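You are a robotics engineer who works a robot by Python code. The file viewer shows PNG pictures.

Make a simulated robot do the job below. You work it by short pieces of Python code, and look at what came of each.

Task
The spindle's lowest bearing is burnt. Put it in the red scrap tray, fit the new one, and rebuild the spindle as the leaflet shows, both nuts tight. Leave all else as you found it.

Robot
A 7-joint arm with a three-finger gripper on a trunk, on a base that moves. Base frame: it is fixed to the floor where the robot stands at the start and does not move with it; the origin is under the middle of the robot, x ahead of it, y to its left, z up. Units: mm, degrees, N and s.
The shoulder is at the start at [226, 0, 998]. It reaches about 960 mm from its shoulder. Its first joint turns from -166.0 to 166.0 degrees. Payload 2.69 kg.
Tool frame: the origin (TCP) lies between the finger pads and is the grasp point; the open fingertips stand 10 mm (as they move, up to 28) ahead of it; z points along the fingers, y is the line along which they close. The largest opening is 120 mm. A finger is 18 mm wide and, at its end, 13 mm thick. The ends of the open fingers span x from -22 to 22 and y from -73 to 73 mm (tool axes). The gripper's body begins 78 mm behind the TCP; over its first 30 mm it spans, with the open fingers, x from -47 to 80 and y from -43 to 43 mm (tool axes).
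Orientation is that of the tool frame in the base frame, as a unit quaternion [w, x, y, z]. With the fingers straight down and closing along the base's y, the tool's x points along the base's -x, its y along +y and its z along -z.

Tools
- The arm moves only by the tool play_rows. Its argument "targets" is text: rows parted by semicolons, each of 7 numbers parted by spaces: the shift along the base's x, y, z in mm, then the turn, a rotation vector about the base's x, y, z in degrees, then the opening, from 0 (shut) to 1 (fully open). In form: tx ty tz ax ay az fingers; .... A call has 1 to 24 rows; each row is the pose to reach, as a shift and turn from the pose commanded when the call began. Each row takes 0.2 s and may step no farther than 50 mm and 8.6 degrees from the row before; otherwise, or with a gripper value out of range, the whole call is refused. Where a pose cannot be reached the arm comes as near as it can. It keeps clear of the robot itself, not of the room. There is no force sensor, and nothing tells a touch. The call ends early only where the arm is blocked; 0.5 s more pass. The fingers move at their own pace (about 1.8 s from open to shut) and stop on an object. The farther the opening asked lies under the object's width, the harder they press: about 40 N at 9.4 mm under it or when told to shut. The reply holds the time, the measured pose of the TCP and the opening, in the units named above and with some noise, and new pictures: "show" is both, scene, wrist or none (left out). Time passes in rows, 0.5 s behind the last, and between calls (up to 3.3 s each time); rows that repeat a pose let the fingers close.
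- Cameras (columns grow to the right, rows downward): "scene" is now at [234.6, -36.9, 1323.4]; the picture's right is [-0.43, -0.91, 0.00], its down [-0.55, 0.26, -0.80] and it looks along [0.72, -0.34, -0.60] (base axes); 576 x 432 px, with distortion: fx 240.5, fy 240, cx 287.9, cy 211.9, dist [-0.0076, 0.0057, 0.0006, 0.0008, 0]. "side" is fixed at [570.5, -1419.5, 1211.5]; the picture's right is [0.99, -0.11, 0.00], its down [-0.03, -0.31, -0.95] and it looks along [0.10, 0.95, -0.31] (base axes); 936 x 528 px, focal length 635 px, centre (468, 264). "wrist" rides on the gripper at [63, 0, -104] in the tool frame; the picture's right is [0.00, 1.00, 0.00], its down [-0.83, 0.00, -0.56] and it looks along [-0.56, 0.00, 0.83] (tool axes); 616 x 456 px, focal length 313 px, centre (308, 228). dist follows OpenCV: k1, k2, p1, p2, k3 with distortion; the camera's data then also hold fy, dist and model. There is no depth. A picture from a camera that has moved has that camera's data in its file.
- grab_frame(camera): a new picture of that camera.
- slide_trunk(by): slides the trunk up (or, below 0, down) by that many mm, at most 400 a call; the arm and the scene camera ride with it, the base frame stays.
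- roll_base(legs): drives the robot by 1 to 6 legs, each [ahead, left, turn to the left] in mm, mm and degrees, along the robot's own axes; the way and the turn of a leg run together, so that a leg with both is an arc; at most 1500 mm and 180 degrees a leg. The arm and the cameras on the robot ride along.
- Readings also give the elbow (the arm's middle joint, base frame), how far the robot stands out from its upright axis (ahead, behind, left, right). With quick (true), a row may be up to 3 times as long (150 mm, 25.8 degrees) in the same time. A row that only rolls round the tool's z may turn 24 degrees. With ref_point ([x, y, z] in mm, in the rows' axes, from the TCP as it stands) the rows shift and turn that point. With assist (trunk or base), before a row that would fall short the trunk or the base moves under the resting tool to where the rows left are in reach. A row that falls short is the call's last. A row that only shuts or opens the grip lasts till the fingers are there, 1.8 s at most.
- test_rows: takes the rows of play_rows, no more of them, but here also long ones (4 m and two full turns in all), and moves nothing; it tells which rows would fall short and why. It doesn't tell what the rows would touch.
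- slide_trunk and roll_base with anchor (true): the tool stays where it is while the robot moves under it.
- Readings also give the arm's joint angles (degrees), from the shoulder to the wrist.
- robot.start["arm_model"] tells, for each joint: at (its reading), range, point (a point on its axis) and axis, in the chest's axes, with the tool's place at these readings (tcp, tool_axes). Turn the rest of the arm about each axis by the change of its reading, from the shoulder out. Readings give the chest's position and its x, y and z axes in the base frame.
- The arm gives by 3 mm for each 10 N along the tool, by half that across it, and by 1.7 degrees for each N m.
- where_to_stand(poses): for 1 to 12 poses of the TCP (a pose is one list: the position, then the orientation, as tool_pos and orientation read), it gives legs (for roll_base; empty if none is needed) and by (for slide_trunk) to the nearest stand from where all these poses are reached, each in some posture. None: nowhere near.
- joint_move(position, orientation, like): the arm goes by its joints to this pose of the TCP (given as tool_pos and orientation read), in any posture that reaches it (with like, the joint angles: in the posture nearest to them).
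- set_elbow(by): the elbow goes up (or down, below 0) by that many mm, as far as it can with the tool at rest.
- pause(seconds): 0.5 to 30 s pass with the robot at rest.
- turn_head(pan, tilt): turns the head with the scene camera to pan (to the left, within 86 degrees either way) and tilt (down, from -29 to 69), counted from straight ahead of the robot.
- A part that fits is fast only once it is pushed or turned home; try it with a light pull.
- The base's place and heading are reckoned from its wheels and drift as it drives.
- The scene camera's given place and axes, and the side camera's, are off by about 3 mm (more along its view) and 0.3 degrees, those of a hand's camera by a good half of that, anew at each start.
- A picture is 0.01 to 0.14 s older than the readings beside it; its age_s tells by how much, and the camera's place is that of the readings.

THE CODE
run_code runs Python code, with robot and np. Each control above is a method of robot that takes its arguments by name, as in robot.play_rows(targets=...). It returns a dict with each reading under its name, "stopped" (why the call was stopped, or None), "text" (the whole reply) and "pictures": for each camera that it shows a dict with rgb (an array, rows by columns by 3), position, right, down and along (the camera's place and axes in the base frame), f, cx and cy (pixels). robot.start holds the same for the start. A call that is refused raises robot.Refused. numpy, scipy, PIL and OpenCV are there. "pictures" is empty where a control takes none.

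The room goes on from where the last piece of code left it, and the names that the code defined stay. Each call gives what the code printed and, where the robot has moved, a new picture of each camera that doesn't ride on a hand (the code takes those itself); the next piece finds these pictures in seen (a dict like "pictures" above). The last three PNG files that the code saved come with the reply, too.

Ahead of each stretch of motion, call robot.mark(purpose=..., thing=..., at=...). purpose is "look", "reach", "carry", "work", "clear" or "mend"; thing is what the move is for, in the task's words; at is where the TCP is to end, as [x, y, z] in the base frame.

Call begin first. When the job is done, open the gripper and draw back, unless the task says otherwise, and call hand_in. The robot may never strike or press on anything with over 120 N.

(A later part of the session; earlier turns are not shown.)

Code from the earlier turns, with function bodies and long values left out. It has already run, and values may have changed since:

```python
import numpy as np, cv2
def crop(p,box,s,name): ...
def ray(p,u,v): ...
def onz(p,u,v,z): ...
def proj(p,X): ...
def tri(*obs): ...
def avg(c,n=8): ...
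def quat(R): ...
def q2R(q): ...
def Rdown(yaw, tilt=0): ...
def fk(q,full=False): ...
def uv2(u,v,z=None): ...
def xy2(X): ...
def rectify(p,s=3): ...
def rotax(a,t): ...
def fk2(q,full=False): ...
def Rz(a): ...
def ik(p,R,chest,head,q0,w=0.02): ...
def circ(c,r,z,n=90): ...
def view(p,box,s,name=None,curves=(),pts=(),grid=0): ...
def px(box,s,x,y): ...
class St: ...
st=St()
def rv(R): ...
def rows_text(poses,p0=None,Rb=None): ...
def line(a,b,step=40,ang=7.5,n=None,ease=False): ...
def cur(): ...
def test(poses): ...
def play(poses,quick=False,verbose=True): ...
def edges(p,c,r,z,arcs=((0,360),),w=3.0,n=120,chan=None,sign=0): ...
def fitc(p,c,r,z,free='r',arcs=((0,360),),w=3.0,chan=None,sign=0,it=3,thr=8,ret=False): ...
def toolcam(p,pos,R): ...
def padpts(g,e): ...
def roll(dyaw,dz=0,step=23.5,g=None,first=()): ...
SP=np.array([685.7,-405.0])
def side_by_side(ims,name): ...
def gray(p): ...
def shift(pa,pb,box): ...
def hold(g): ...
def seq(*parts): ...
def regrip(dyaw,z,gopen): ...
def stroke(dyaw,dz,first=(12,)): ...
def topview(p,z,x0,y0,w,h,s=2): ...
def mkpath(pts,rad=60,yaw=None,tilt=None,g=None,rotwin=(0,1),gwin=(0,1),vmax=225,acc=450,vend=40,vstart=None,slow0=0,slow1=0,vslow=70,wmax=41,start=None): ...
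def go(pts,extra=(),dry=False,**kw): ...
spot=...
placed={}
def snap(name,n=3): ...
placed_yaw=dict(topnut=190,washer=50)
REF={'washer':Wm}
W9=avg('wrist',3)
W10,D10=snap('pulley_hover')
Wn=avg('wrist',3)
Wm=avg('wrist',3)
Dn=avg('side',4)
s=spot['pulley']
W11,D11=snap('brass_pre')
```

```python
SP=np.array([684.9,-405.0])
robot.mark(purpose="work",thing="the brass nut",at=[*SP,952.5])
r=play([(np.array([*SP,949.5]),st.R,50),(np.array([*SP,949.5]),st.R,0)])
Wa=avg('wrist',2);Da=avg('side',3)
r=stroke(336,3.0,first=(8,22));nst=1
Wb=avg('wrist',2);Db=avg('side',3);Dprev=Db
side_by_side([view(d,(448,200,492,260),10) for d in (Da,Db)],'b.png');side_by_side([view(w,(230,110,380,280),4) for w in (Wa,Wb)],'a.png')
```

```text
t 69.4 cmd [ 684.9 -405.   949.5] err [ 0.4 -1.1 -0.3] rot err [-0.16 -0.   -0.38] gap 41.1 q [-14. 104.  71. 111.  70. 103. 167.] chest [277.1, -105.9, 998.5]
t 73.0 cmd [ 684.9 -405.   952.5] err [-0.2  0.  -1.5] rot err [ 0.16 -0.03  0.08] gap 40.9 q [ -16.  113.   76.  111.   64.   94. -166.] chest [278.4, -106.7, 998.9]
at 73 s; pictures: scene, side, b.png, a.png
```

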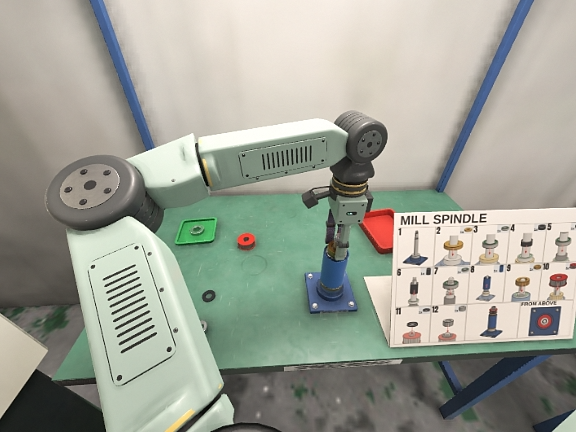

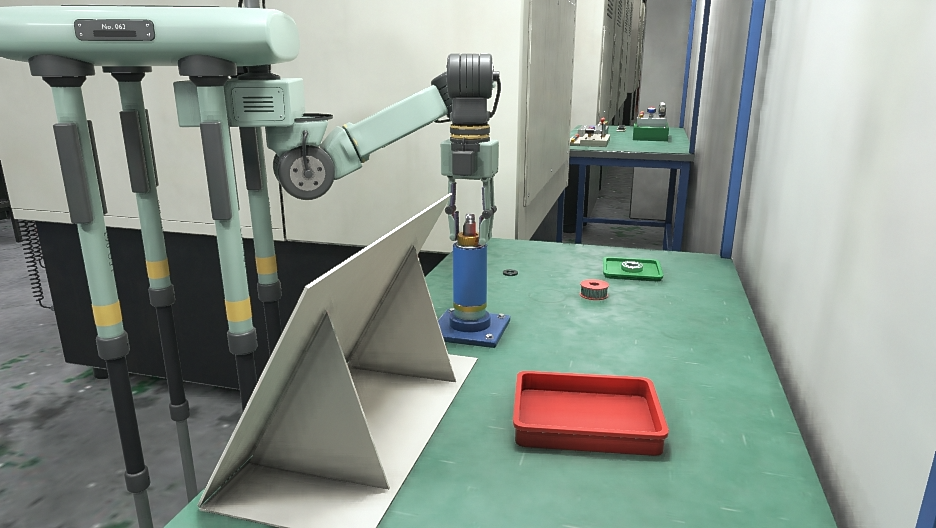

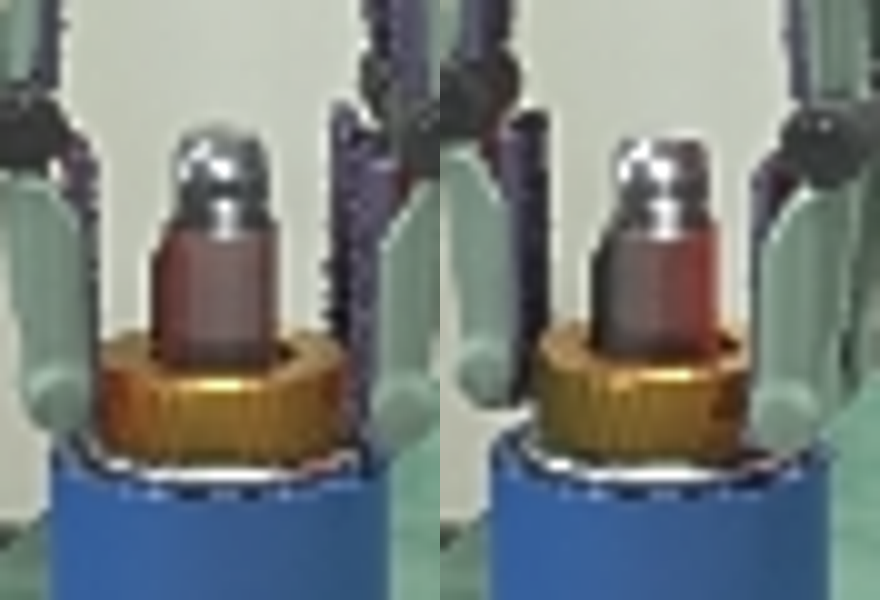

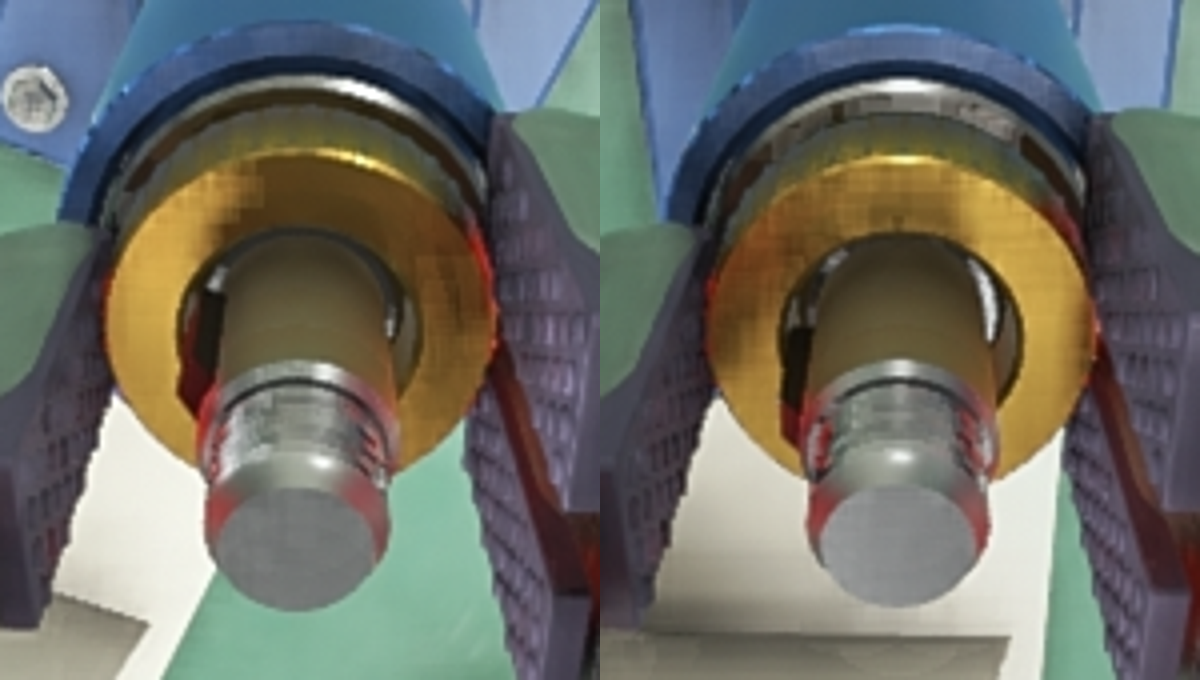

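```python
for k in range(4):
    robot.mark(purpose="work",thing="the brass nut",at=[*SP,949.5+1.4*nst+4])
    regrip(-336,949.5+1.4*nst,52)
    Da=avg('side',3)
    r=stroke(336,4.0);nst+=1
    Db=avg('side',3);sh=shift(Dprev,Db,(445,125,498,177));Dprev=Db
    ez=r['tool_pos'][2]-st.p[2];print('stroke',nst,'ez',ez,sh)
    if ez>-1.0 or sh[1]<-1.7: break
Wb=avg('wrist',2)
side_by_side([view(d,(448,200,492,260),10) for d in (D11,Da,Db)],'b.png');side_by_side([view(w,(230,110,380,280),4) for w in (Wa,Wb)],'a.png')
```

```text
t 77.8 cmd [ 684.9 -405.   950.9] err [ 0.9 -1.   1.3] rot err [ 0.16  0.16 -0.06] gap 41.2 q [-12. 102.  69. 110.  71. 105. 166.] chest [278.5, -106.9, 998.7]
t 81.2 cmd [ 684.9 -405.   954.9] err [ 0.9  0.6 -2. ] rot err [-0.06  0.09 -0.17] gap 41.2 q [ -17.  115.   77.  110.   62.   93. -165.] chest [277.6, -107.0, 998.5]
stroke 2 ez -2.0 (np.float64(0.5999999999999996), np.float64(-1.0999999999999996), 0.96)
t 86.0 cmd [ 684.9 -405.   952.3] err [ 0.6 -0.6  0.4] rot err [-0.09  0.24 -0.06] gap 40.9 q [-13. 102.  69. 110.  71. 105. 166.] chest [277.2, -106.6, 999.6]
t 89.5 cmd [ 684.9 -405.   956.3] err [ 1.4  0.5 -2. ] rot err [-0.03  0.25  0.24] gap 40.9 q [ -17.  115.   77.  110.   62.   92. -165.] chest [278.7, -106.8, 996.8]
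stroke 3 ez -2.0 (np.float64(0.09999999999999964), np.float64(-0.2999999999999998), 0.94)
t 94.2 cmd [ 684.9 -405.   953.7] err [-0.3 -0.6 -0.3] rot err [ 0.08  0.24 -0.22] gap 40.9 q [-13. 103.  69. 110.  70. 104. 166.] chest [276.8, -105.6, 998.3]
t 97.6 cmd [ 684.9 -405.   957.7] err [-0.7 -1.2 -2.2] rot err [-0.03  0.25 -0.02] gap 40.9 q [ -17.  116.   77.  110.   61.   92. -164.] chest [277.9, -106.6, 998.7]
stroke 4 ez -2.2000000000000455 (np.float64(-0.09999999999999964), np.float64(-1.2999999999999998), 0.94)
t 102.4 cmd [ 684.9 -405.   955.1] err [ 0.6  0.9 -0.4] rot err [-0.    0.16 -0.38] gap 40.9 q [-13. 103.  70. 110.  70. 104. 166.] chest [277.9, -106.6, 998.4]
t 105.9 cmd [ 684.9 -405.   959.1] err [ 0.1  0.6 -0.3] rot err [ 0.03 -0.25 -0.02] gap 40.9 q [ -16.  113.   76.  110.   63.   95. -166.] chest [277.8, -106.5, 999.0]
stroke 5 ez -0.3000000000000682 (np.float64(-0.5), np.float64(-2.1), 0.97)
at 106 s; pictures: scene, side, b.png, a.png
```

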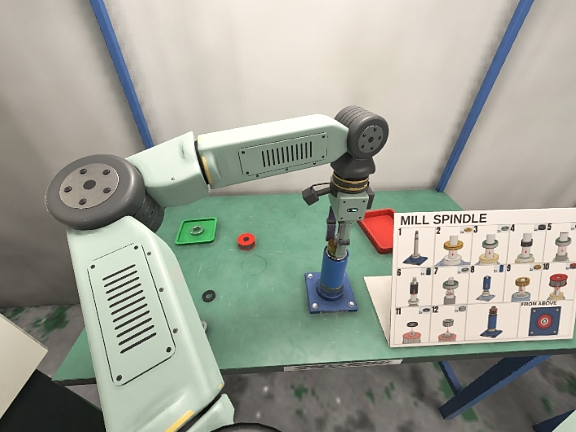

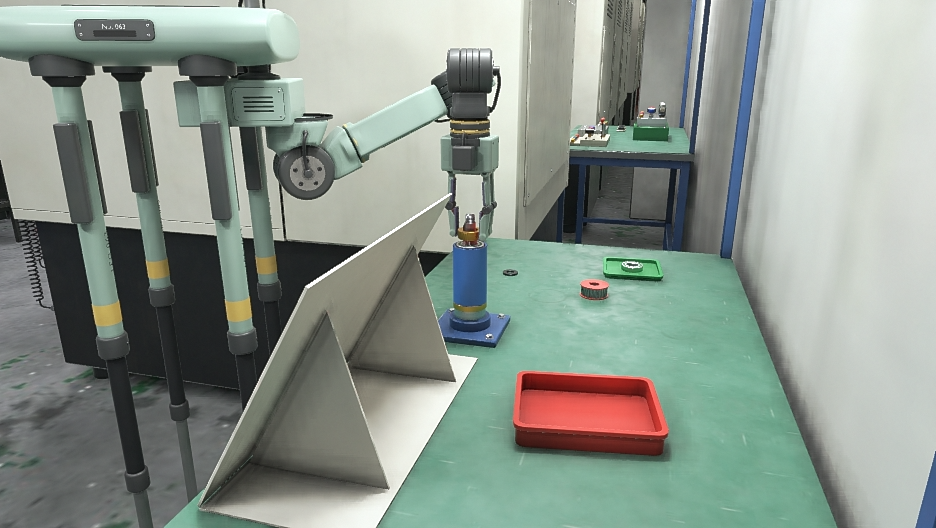

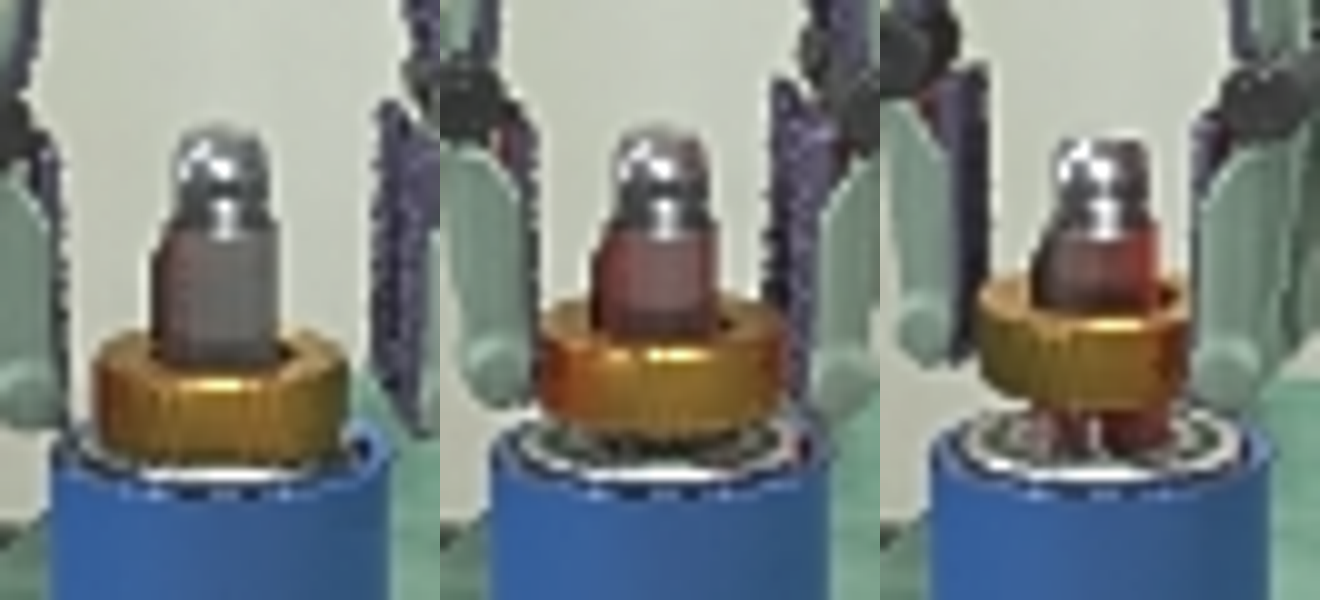

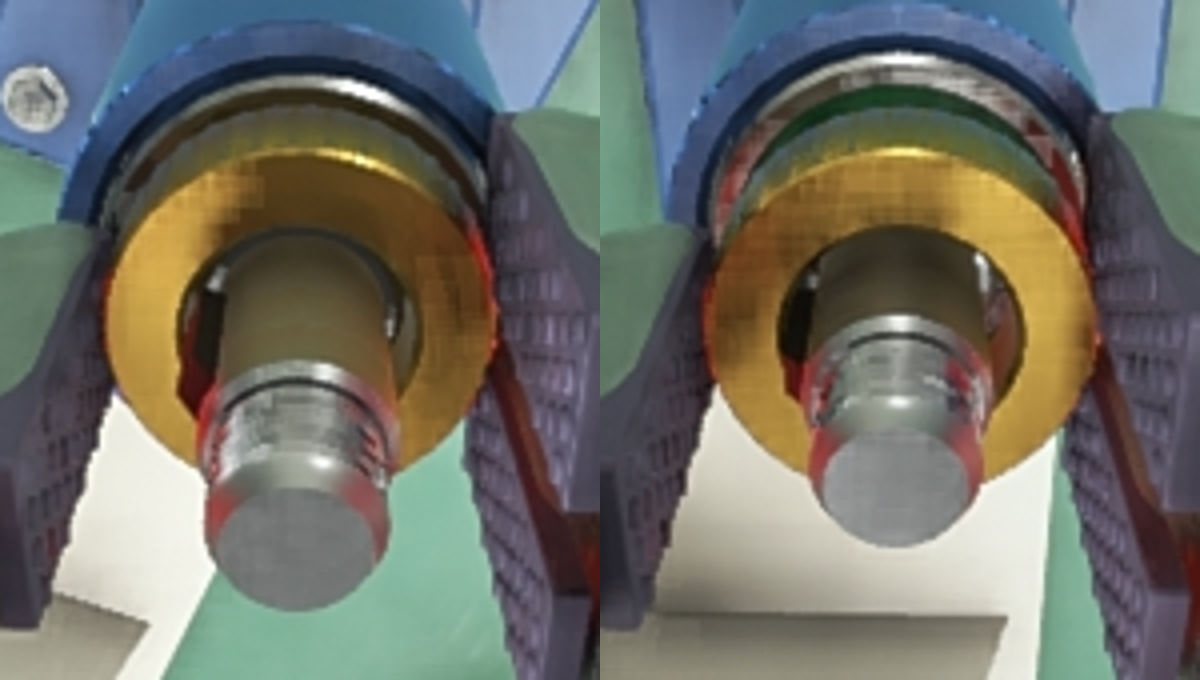

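```python
REF['brass_free']=Wb
s=spot['brass']
robot.mark(purpose="carry",thing="the brass nut",at=[*s,790.3])
r=go([[*SP,1045],[*s,990],[*s,790.3]],rad=[(25,50),120],yaw=175,rotwin=(60,-30),slow0=50,slow1=15)
Wn=avg('wrist',3)
print('in grip',shift(Wb,Wn,(265,140,345,165)))
robot.mark(purpose="clear",thing="the brass nut",at=list(st.p))
if r['finger_gap']>38:
    r=play(hold(53));placed['brass']=cur();placed_yaw['brass']=175
Wm=avg('wrist',3);REF['brass']=Wm;print(shift(Wn,Wm,(270,150,345,230)))
Dn=avg('side',4)
side_by_side([view(w,(220,110,400,290),4) for w in (Wn,Wm)],'a.png');view(Dn,(445,205,495,260),16,'b.png',[circ(SP-[0.6,0],23.5,917),circ(SP-[.6,0],28.5,915),circ(SP-[.6,0],6.7,969)])
```

```text
t 109.8 cmd [ 895.82 -143.97  790.3 ] err [ 0.28 -1.73  0.7 ] rot err [ 0.13  0.34 -0.16] gap 40.9 q [-45.  95.  90.  99.  85.  90. -48.] chest [278.0, -105.4, 996.5]
in grip (np.float64(1.0999999999999996), np.float64(-0.20000000000000018), 0.58)
t 110.6 cmd [ 895.82 -143.97  790.3 ] err [ 0.38 -1.63  0.6 ] rot err [ 0.12  0.22 -0.04] gap 53.1 q [-45.  95.  90.  99.  85.  90. -48.] chest [278.0, -105.4, 996.4]
(np.float64(0.20000000000000018), np.float64(0.20000000000000018), 0.95)
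at 111 s; pictures: scene, side, a.png, b.png
```

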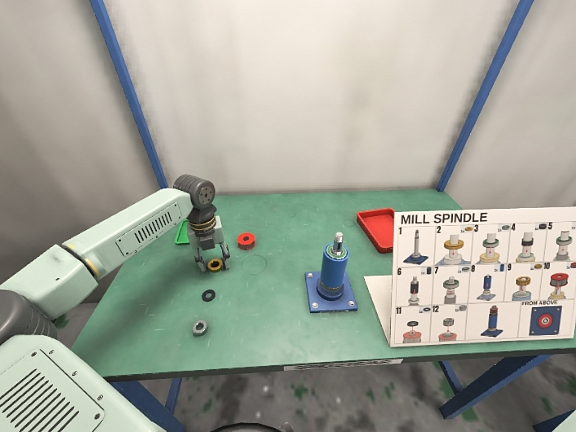

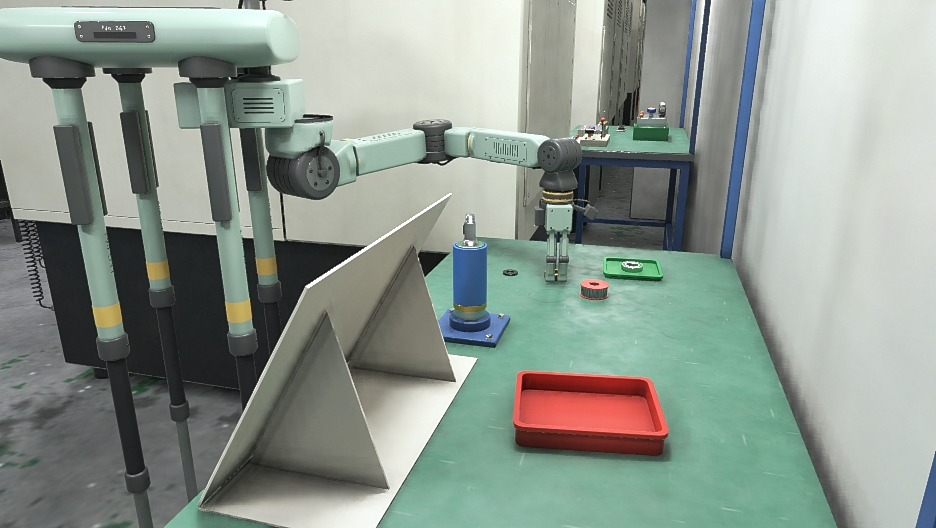

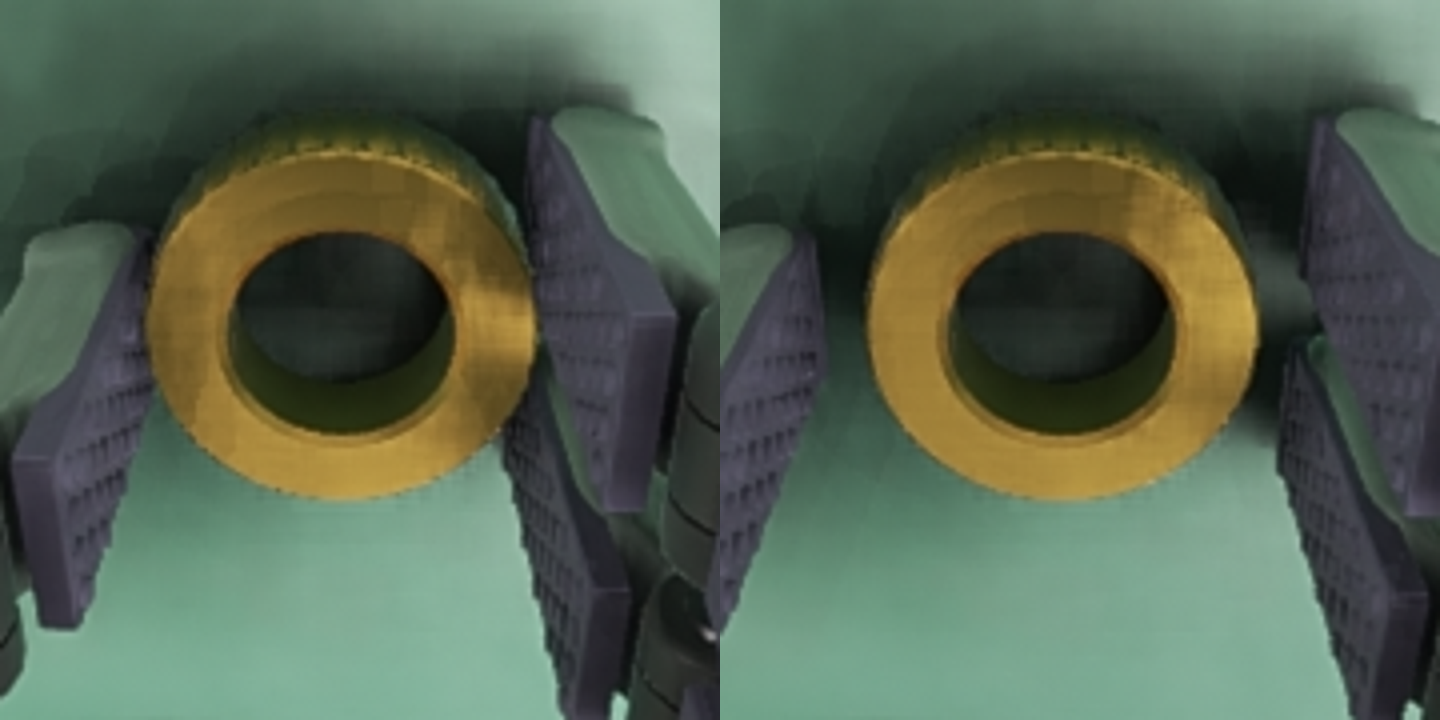

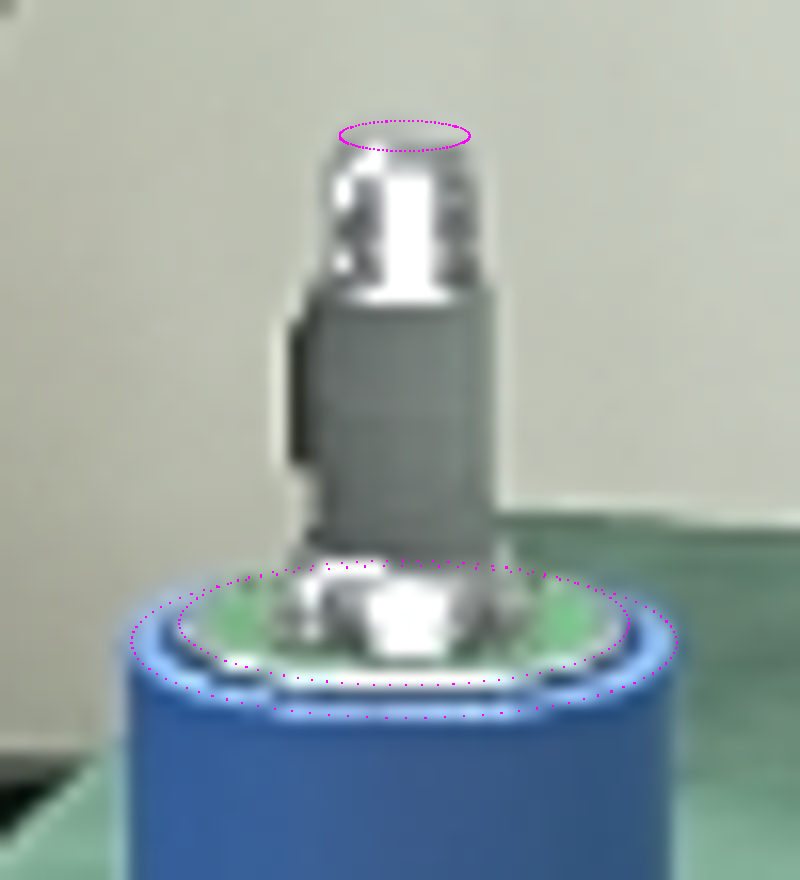

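```python
s=spot['brass'];SP=np.array([685.1,-405.0])
robot.mark(purpose="reach",thing="the blue housing",at=[*SP,909])
r=go([[*s,985],[*SP,1050],[*SP,909]],rad=[(140,120),(60,40)],yaw=130,g=72,rotwin=(60,-100),gwin=(40,-150),slow1=20)
W12,D12=snap('housing_pre')
view(W12,(150,90,470,380),3.5,'a.png');view(D12,(425,180,515,290),9,'b.png')
test(mkpath([[*SP,1080]])[0])
```

```text
t 114.4 cmd [ 685.1 -405.   909. ] err [ 0.7 -1.  -0.6] rot err [-0.19 -0.42 -0.05] gap 72.1 q [-16. 109.  79. 114.  69.  92. -50.] chest [278.2, -106.7, 997.1]
every row is in reach
at 114 s; pictures: scene, side, a.png, b.png
```

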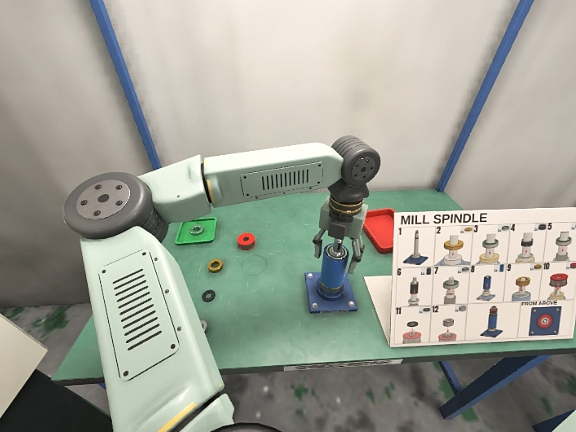

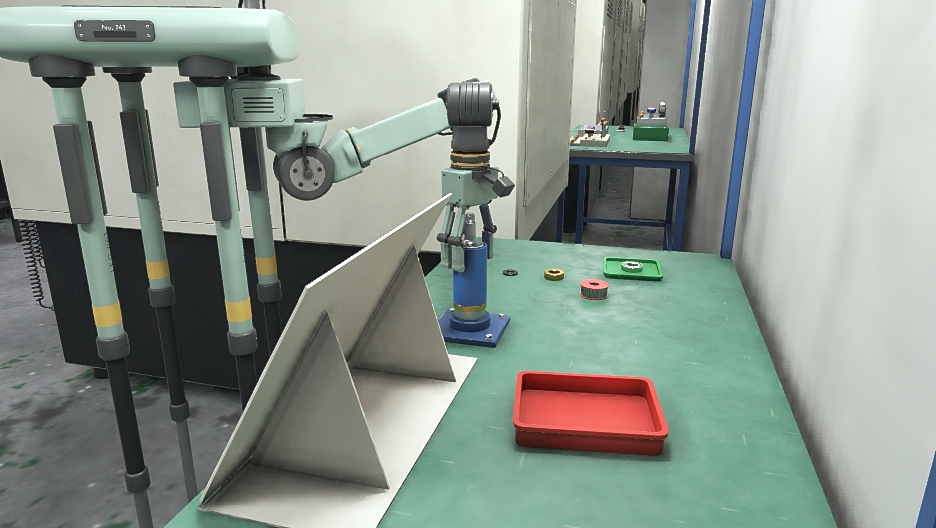

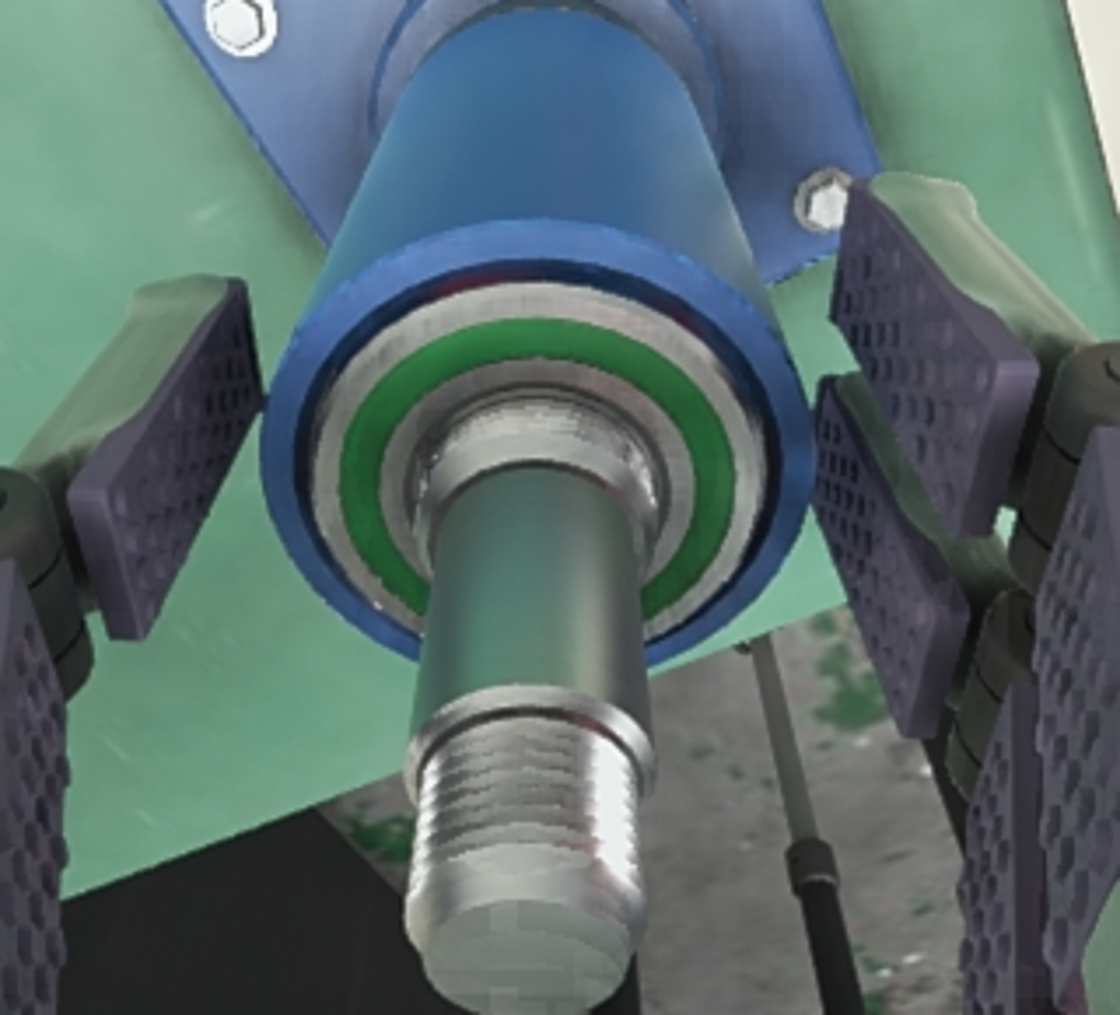

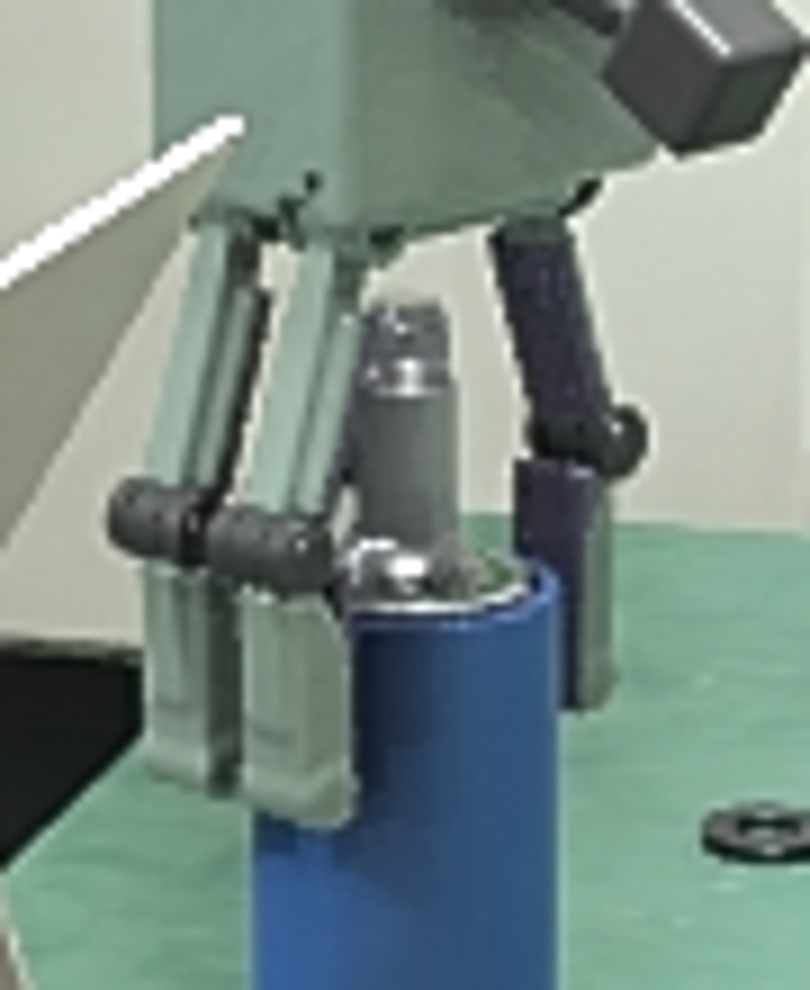

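```python
r=play(hold(42));Wa=avg('wrist',3);REF['housing_seated']=Wa
robot.mark(purpose="carry",thing="the blue housing",at=[*SP,1072])
r=go([[*SP,1072]],vmax=75,vend=30)
Wb,Db=snap('housing_hover');REF['housing_hover']=Wb;REF['housing_hover_side']=Db
side_by_side([view(w,(210,90,400,320),3.5) for w in (Wa,Wb)],'a.png');view(Db,(425,130,515,350),6,'b.png')
view(Db,(440,205,500,335),10,'c.png')
```

```text
t 115.4 cmd [ 685.1 -405.   909. ] err [ 0.9 -0.8 -0.4] rot err [-0.19 -0.42  0.1 ] gap 57.2 q [-16. 109.  79. 114.  69.  92. -50.] chest [278.2, -106.7, 997.1]
t 118.4 cmd [ 685.1 -405.  1072. ] err [1.1 0.1 0.3] rot err [-0.19 -0.42 -0.05] gap 57.2 q [-14. 119.  66.  98.  57. 106. -45.] chest [278.4, -106.8, 997.3]
at 118 s; pictures: scene, side, a.png, b.png, c.png
```

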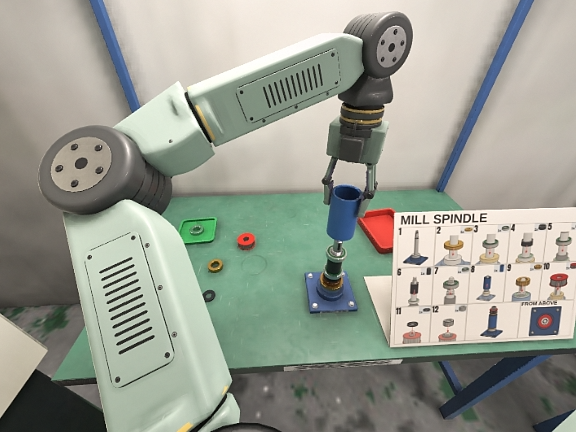

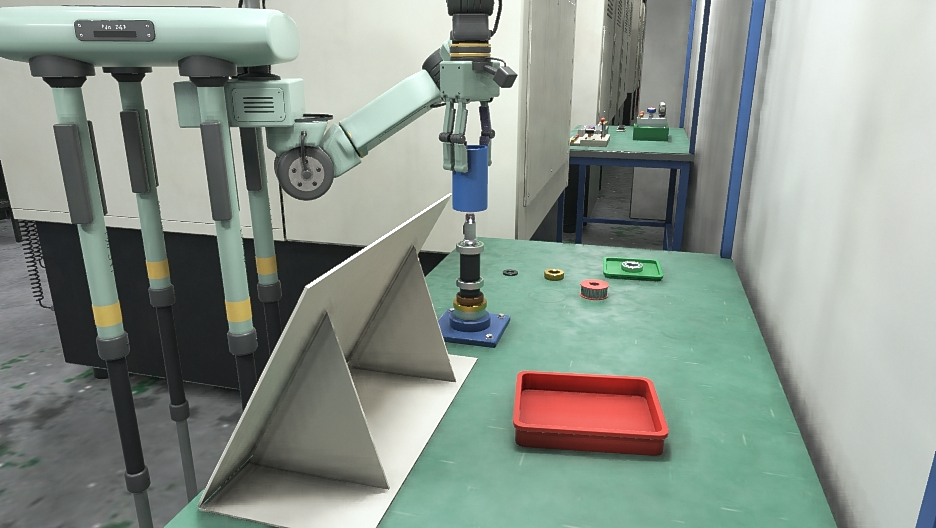

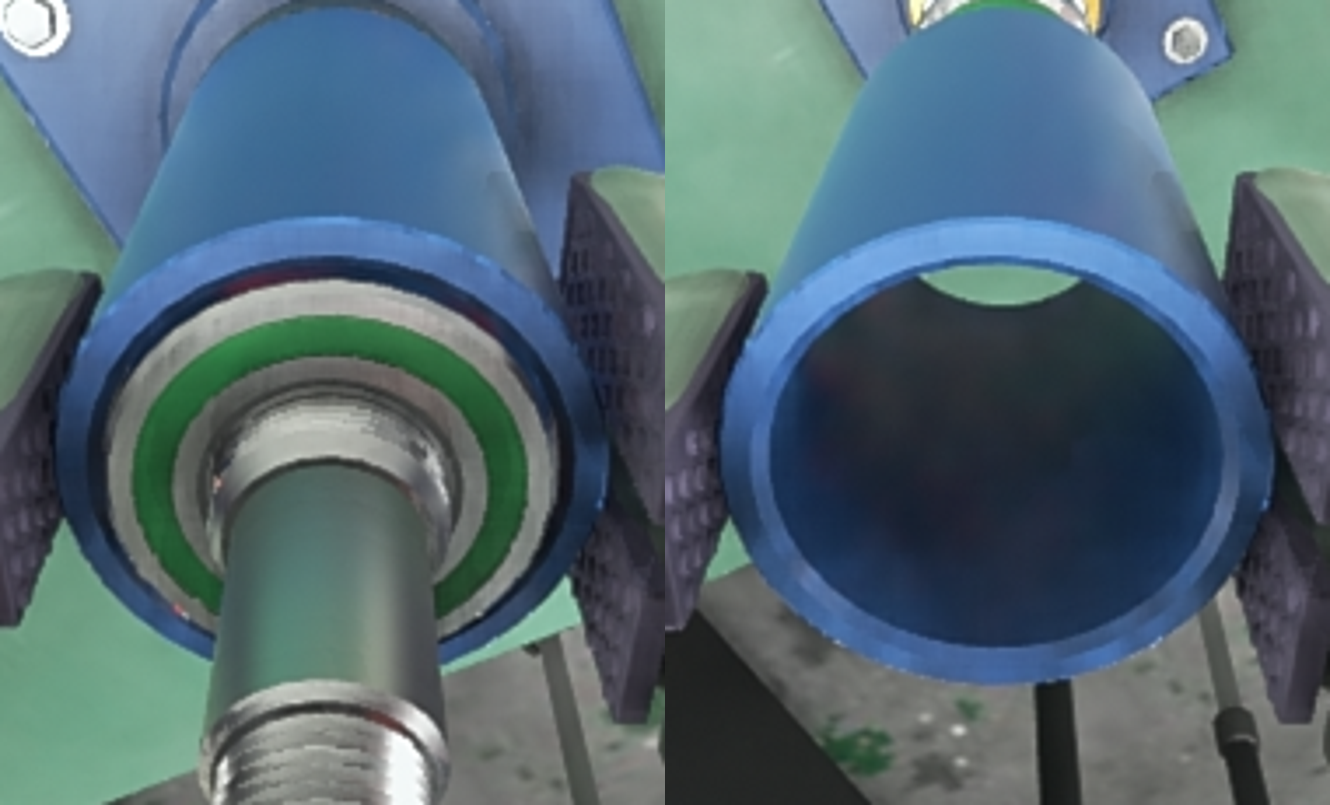

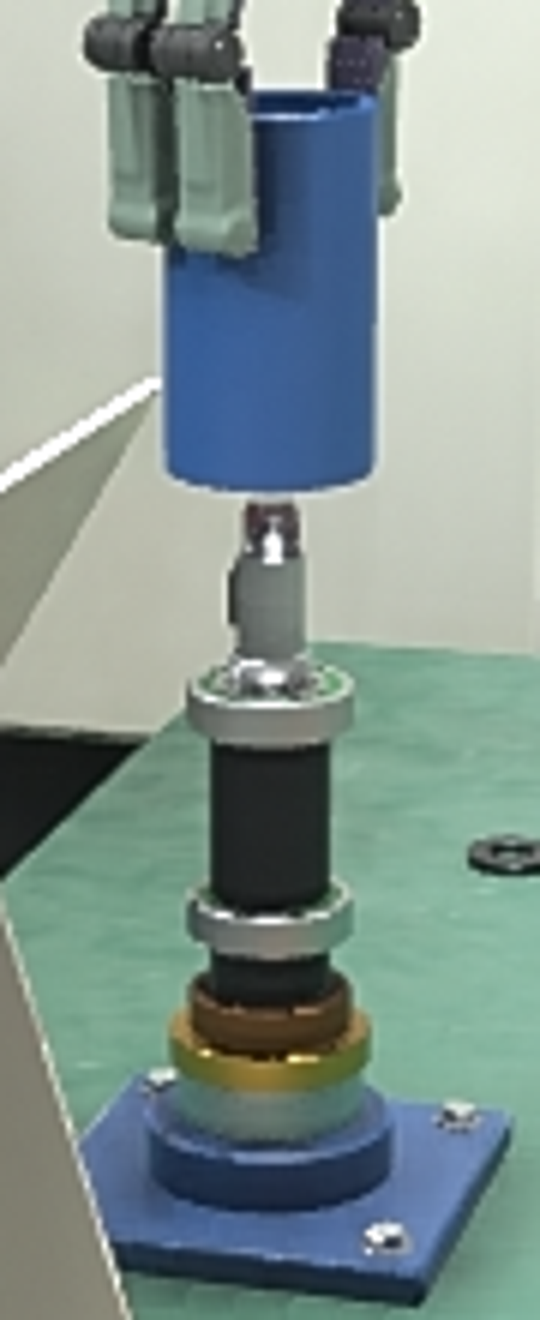

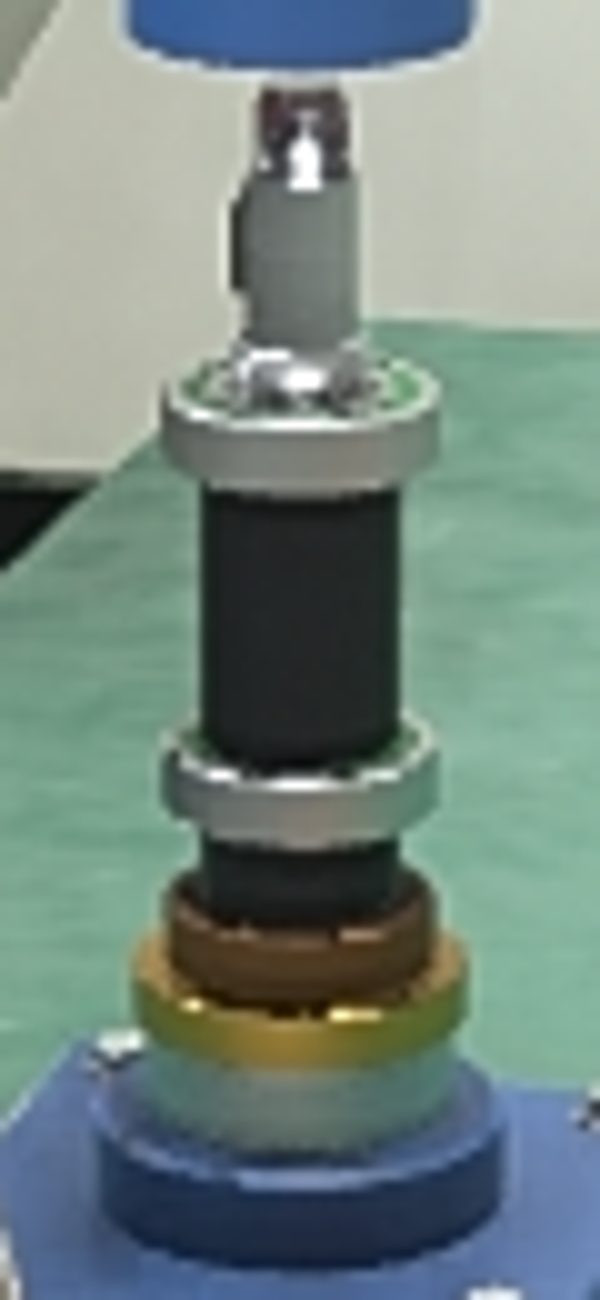

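```python
SPs=np.array([684.2,-405.0])
def zfront(p,v,r,c=None):
    c=SPs if c is None else c
    d=np.array(p['position'][:2])-c;d/=np.linalg.norm(d);q=c+r*d
    zs=np.arange(740,1200,.1);vv=proj(p,np.stack([np.full(len(zs),q[0]),np.full(len(zs),q[1]),zs],1))[:,1]
    return round(float(zs[np.abs(vv-v).argmin()]),1)
for n,y,rr in [('housing bottom',70,28.5),('A top',430,23.5),('A bot',500,23.5),('B top',780,23.5),('B bot',848,23.5),('burnt top',938,23.5),('burnt bot',1003,23.5),('ring top',1016,28.5),('ring bot',1070,28.5),('boss top',1185,35.5),('boss bot',1265,35.5),('shaft top',92,6.7)]:
    print(n,zfront(Db,205+y/10,rr))
view(Db,(440,205,500,335),10,'c.png',[circ(SPs,23.5,z) for z in (917,905,855,843,827,815)]+[circ(SPs,17,827),circ(SPs,17,855)])
s=spot['housing']
go([[*(SP+(s-SP)*.35),1080],[*s,1040],[*s,852.5]],rad=[40,100],yaw=70,rotwin=(30,-30),slow1=15,dry=True);
```

```text
housing bottom 978.2
A top 916.7
A bot 904.7
B top 855.9
B bot 843.9
burnt top 827.8
burnt bot 816.1
ring top 815.7
ring bot 805.9
boss top 788.0
boss bot 773.3
shaft top 969.4
12 rows
every row is in reach
at 118 s; pictures: scene, side, c.png
```

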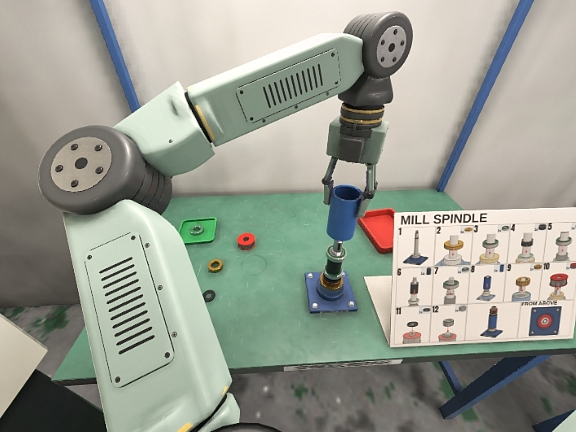

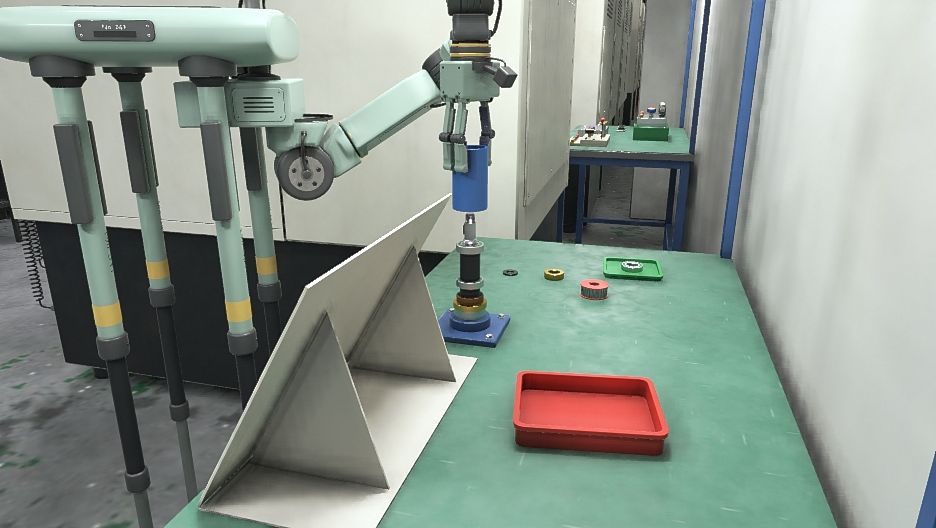

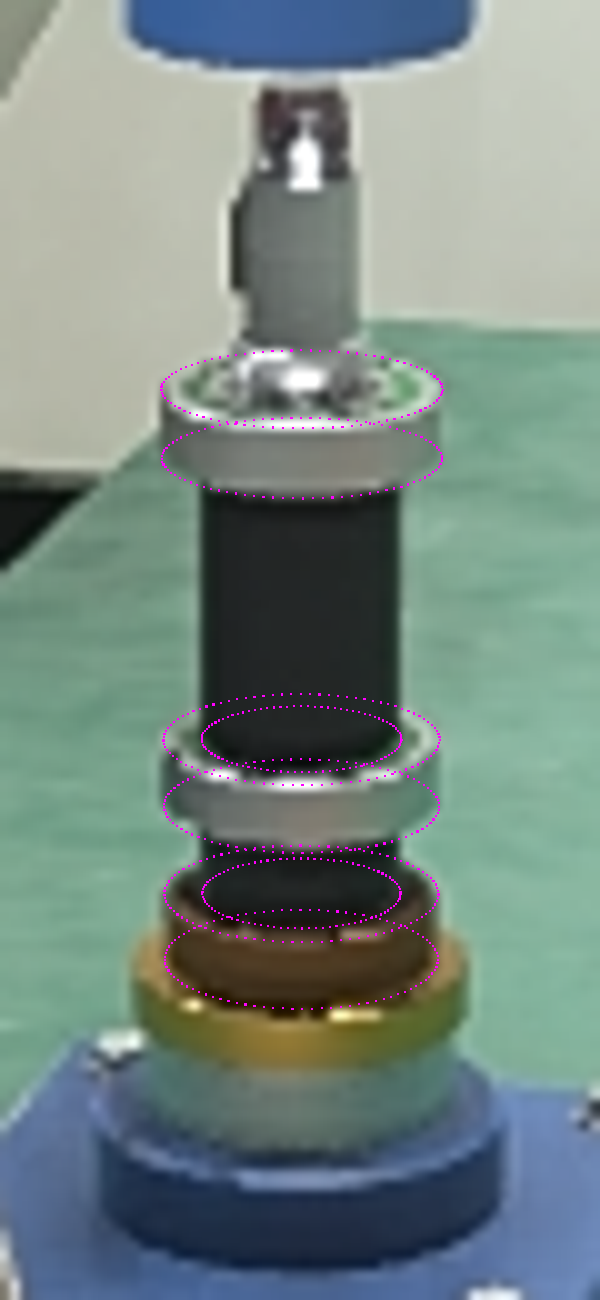

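```python
robot.mark(purpose="carry",thing="the blue housing",at=[*s,852])
r=go([[*(SP+(s-SP)*.35),1080],[*s,1040],[*s,852]],rad=[40,100],yaw=70,rotwin=(30,-30),slow1=18,vslow=55)
Wn=avg('wrist',3)
print('in grip',shift(Wb,Wn,(265,150,345,170)))
robot.mark(purpose="clear",thing="the blue housing",at=list(st.p))
if r['finger_gap']>50:
    r=play(hold(72));placed['housing']=cur();placed_yaw['housing']=70
Wm=avg('wrist',3);REF['housing']=Wm;print(shift(Wn,Wm,(255,150,355,280)))
side_by_side([view(w,(210,90,400,320),3.5) for w in (Wn,Wm)],'a.png')
```

```text
t 121.2 cmd [ 913.23 -355.69  852.  ] err [-0.73  1.09  1.5 ] rot err [-0.03 -0.16  0.05] gap 57.2 q [-15.  96.  84.  80.  85.  97.  45.] chest [278.0, -106.6, 997.6]
in grip (np.float64(0.20000000000000018), np.float64(0.0), 0.54)
t 122.0 cmd [ 913.23 -355.69  852.  ] err [ 0.17  0.19 -3.1 ] rot err [-0.03 -0.16  0.05] gap 71.6 q [-15.  96.  84.  80.  85.  97.  45.] chest [278.2, -106.7, 997.5]
(np.float64(-0.09999999999999964), np.float64(2.9000000000000004), 0.99)
at 122 s; pictures: scene, side, a.png
```

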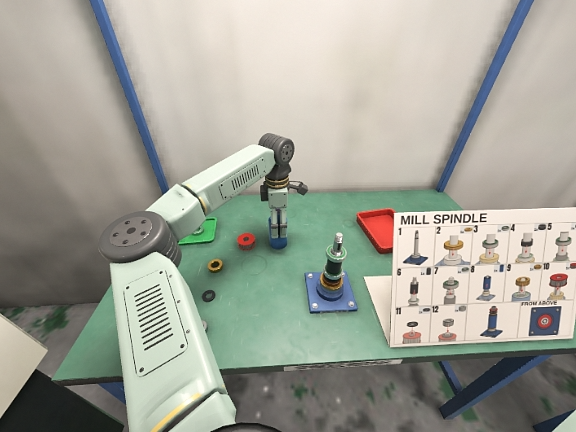

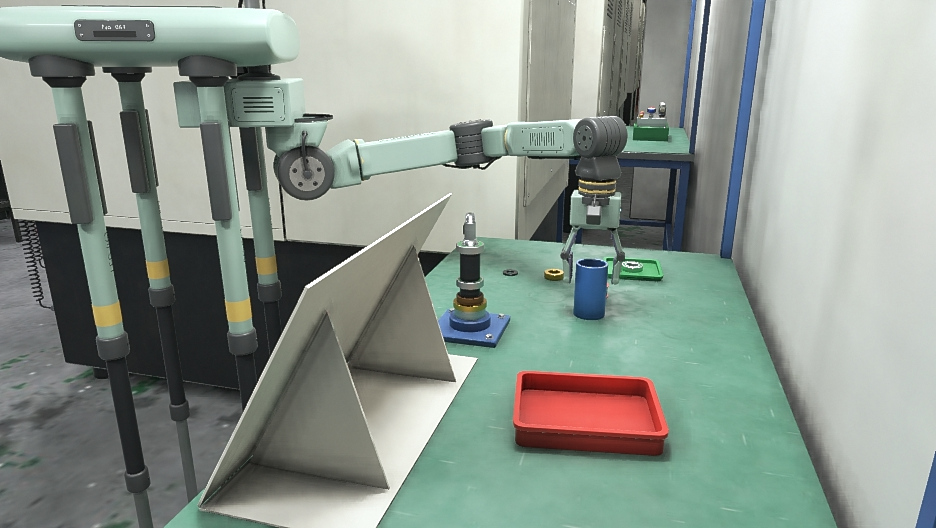

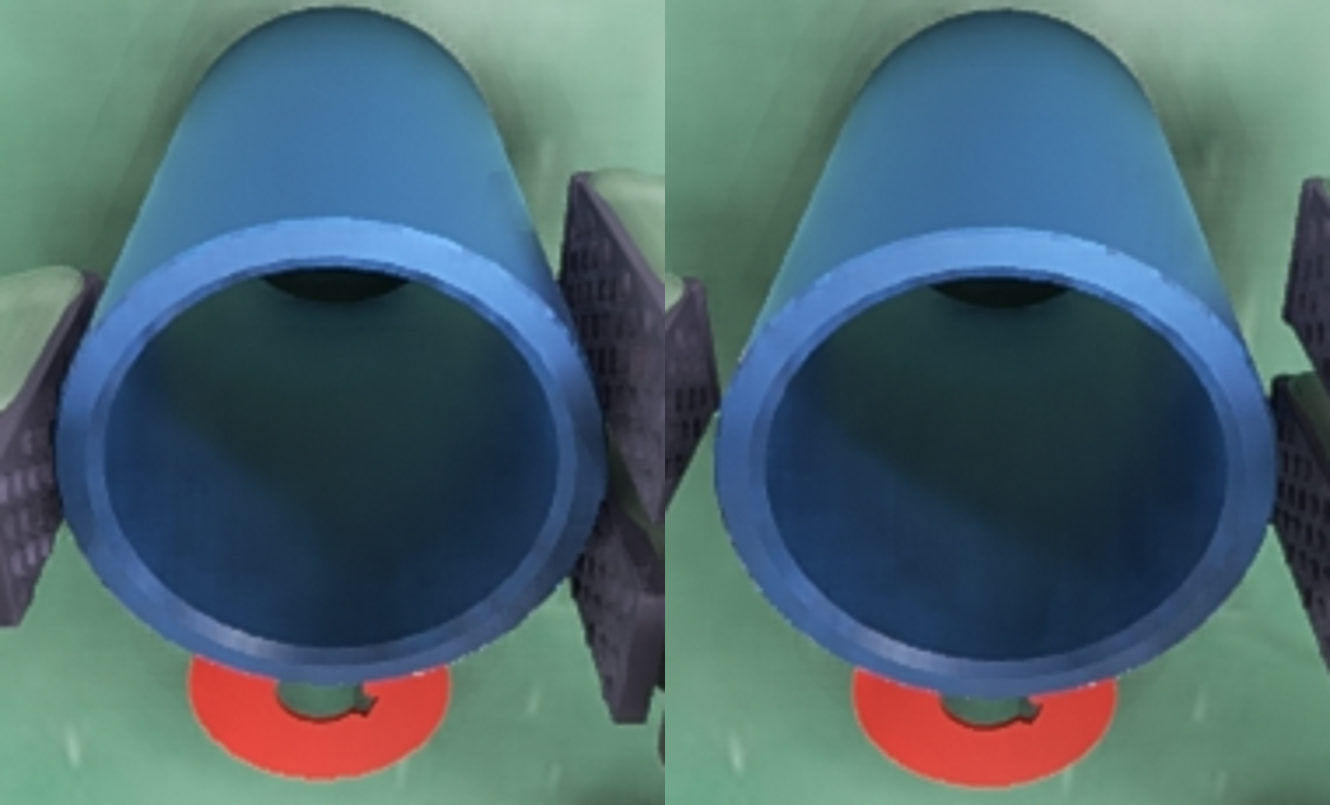

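```python
robot.mark(purpose="reach",thing="the top bearing",at=[*SP,935])
r=go([[*s,1030],[*SP,1050],[*SP,935]],rad=[(110,100),(60,40)],yaw=-6,g=60,rotwin=(60,-60),gwin=(70,-80),slow1=20)
Wa,Da=snap('A_pre')
view(Wa,(170,100,450,330),4,'a.png');view(Da,(440,200,500,270),13,'b.png')
```

```text
t 125.5 cmd [ 685.1 -405.   935. ] err [ 0.3 -1.   0. ] rot err [-0.11  0.12  0.04] gap 60.7 q [-14. 104.  73. 112.  70. 100.  85.] chest [278.1, -106.7, 997.5]
at 126 s; pictures: scene, side, a.png, b.png
```

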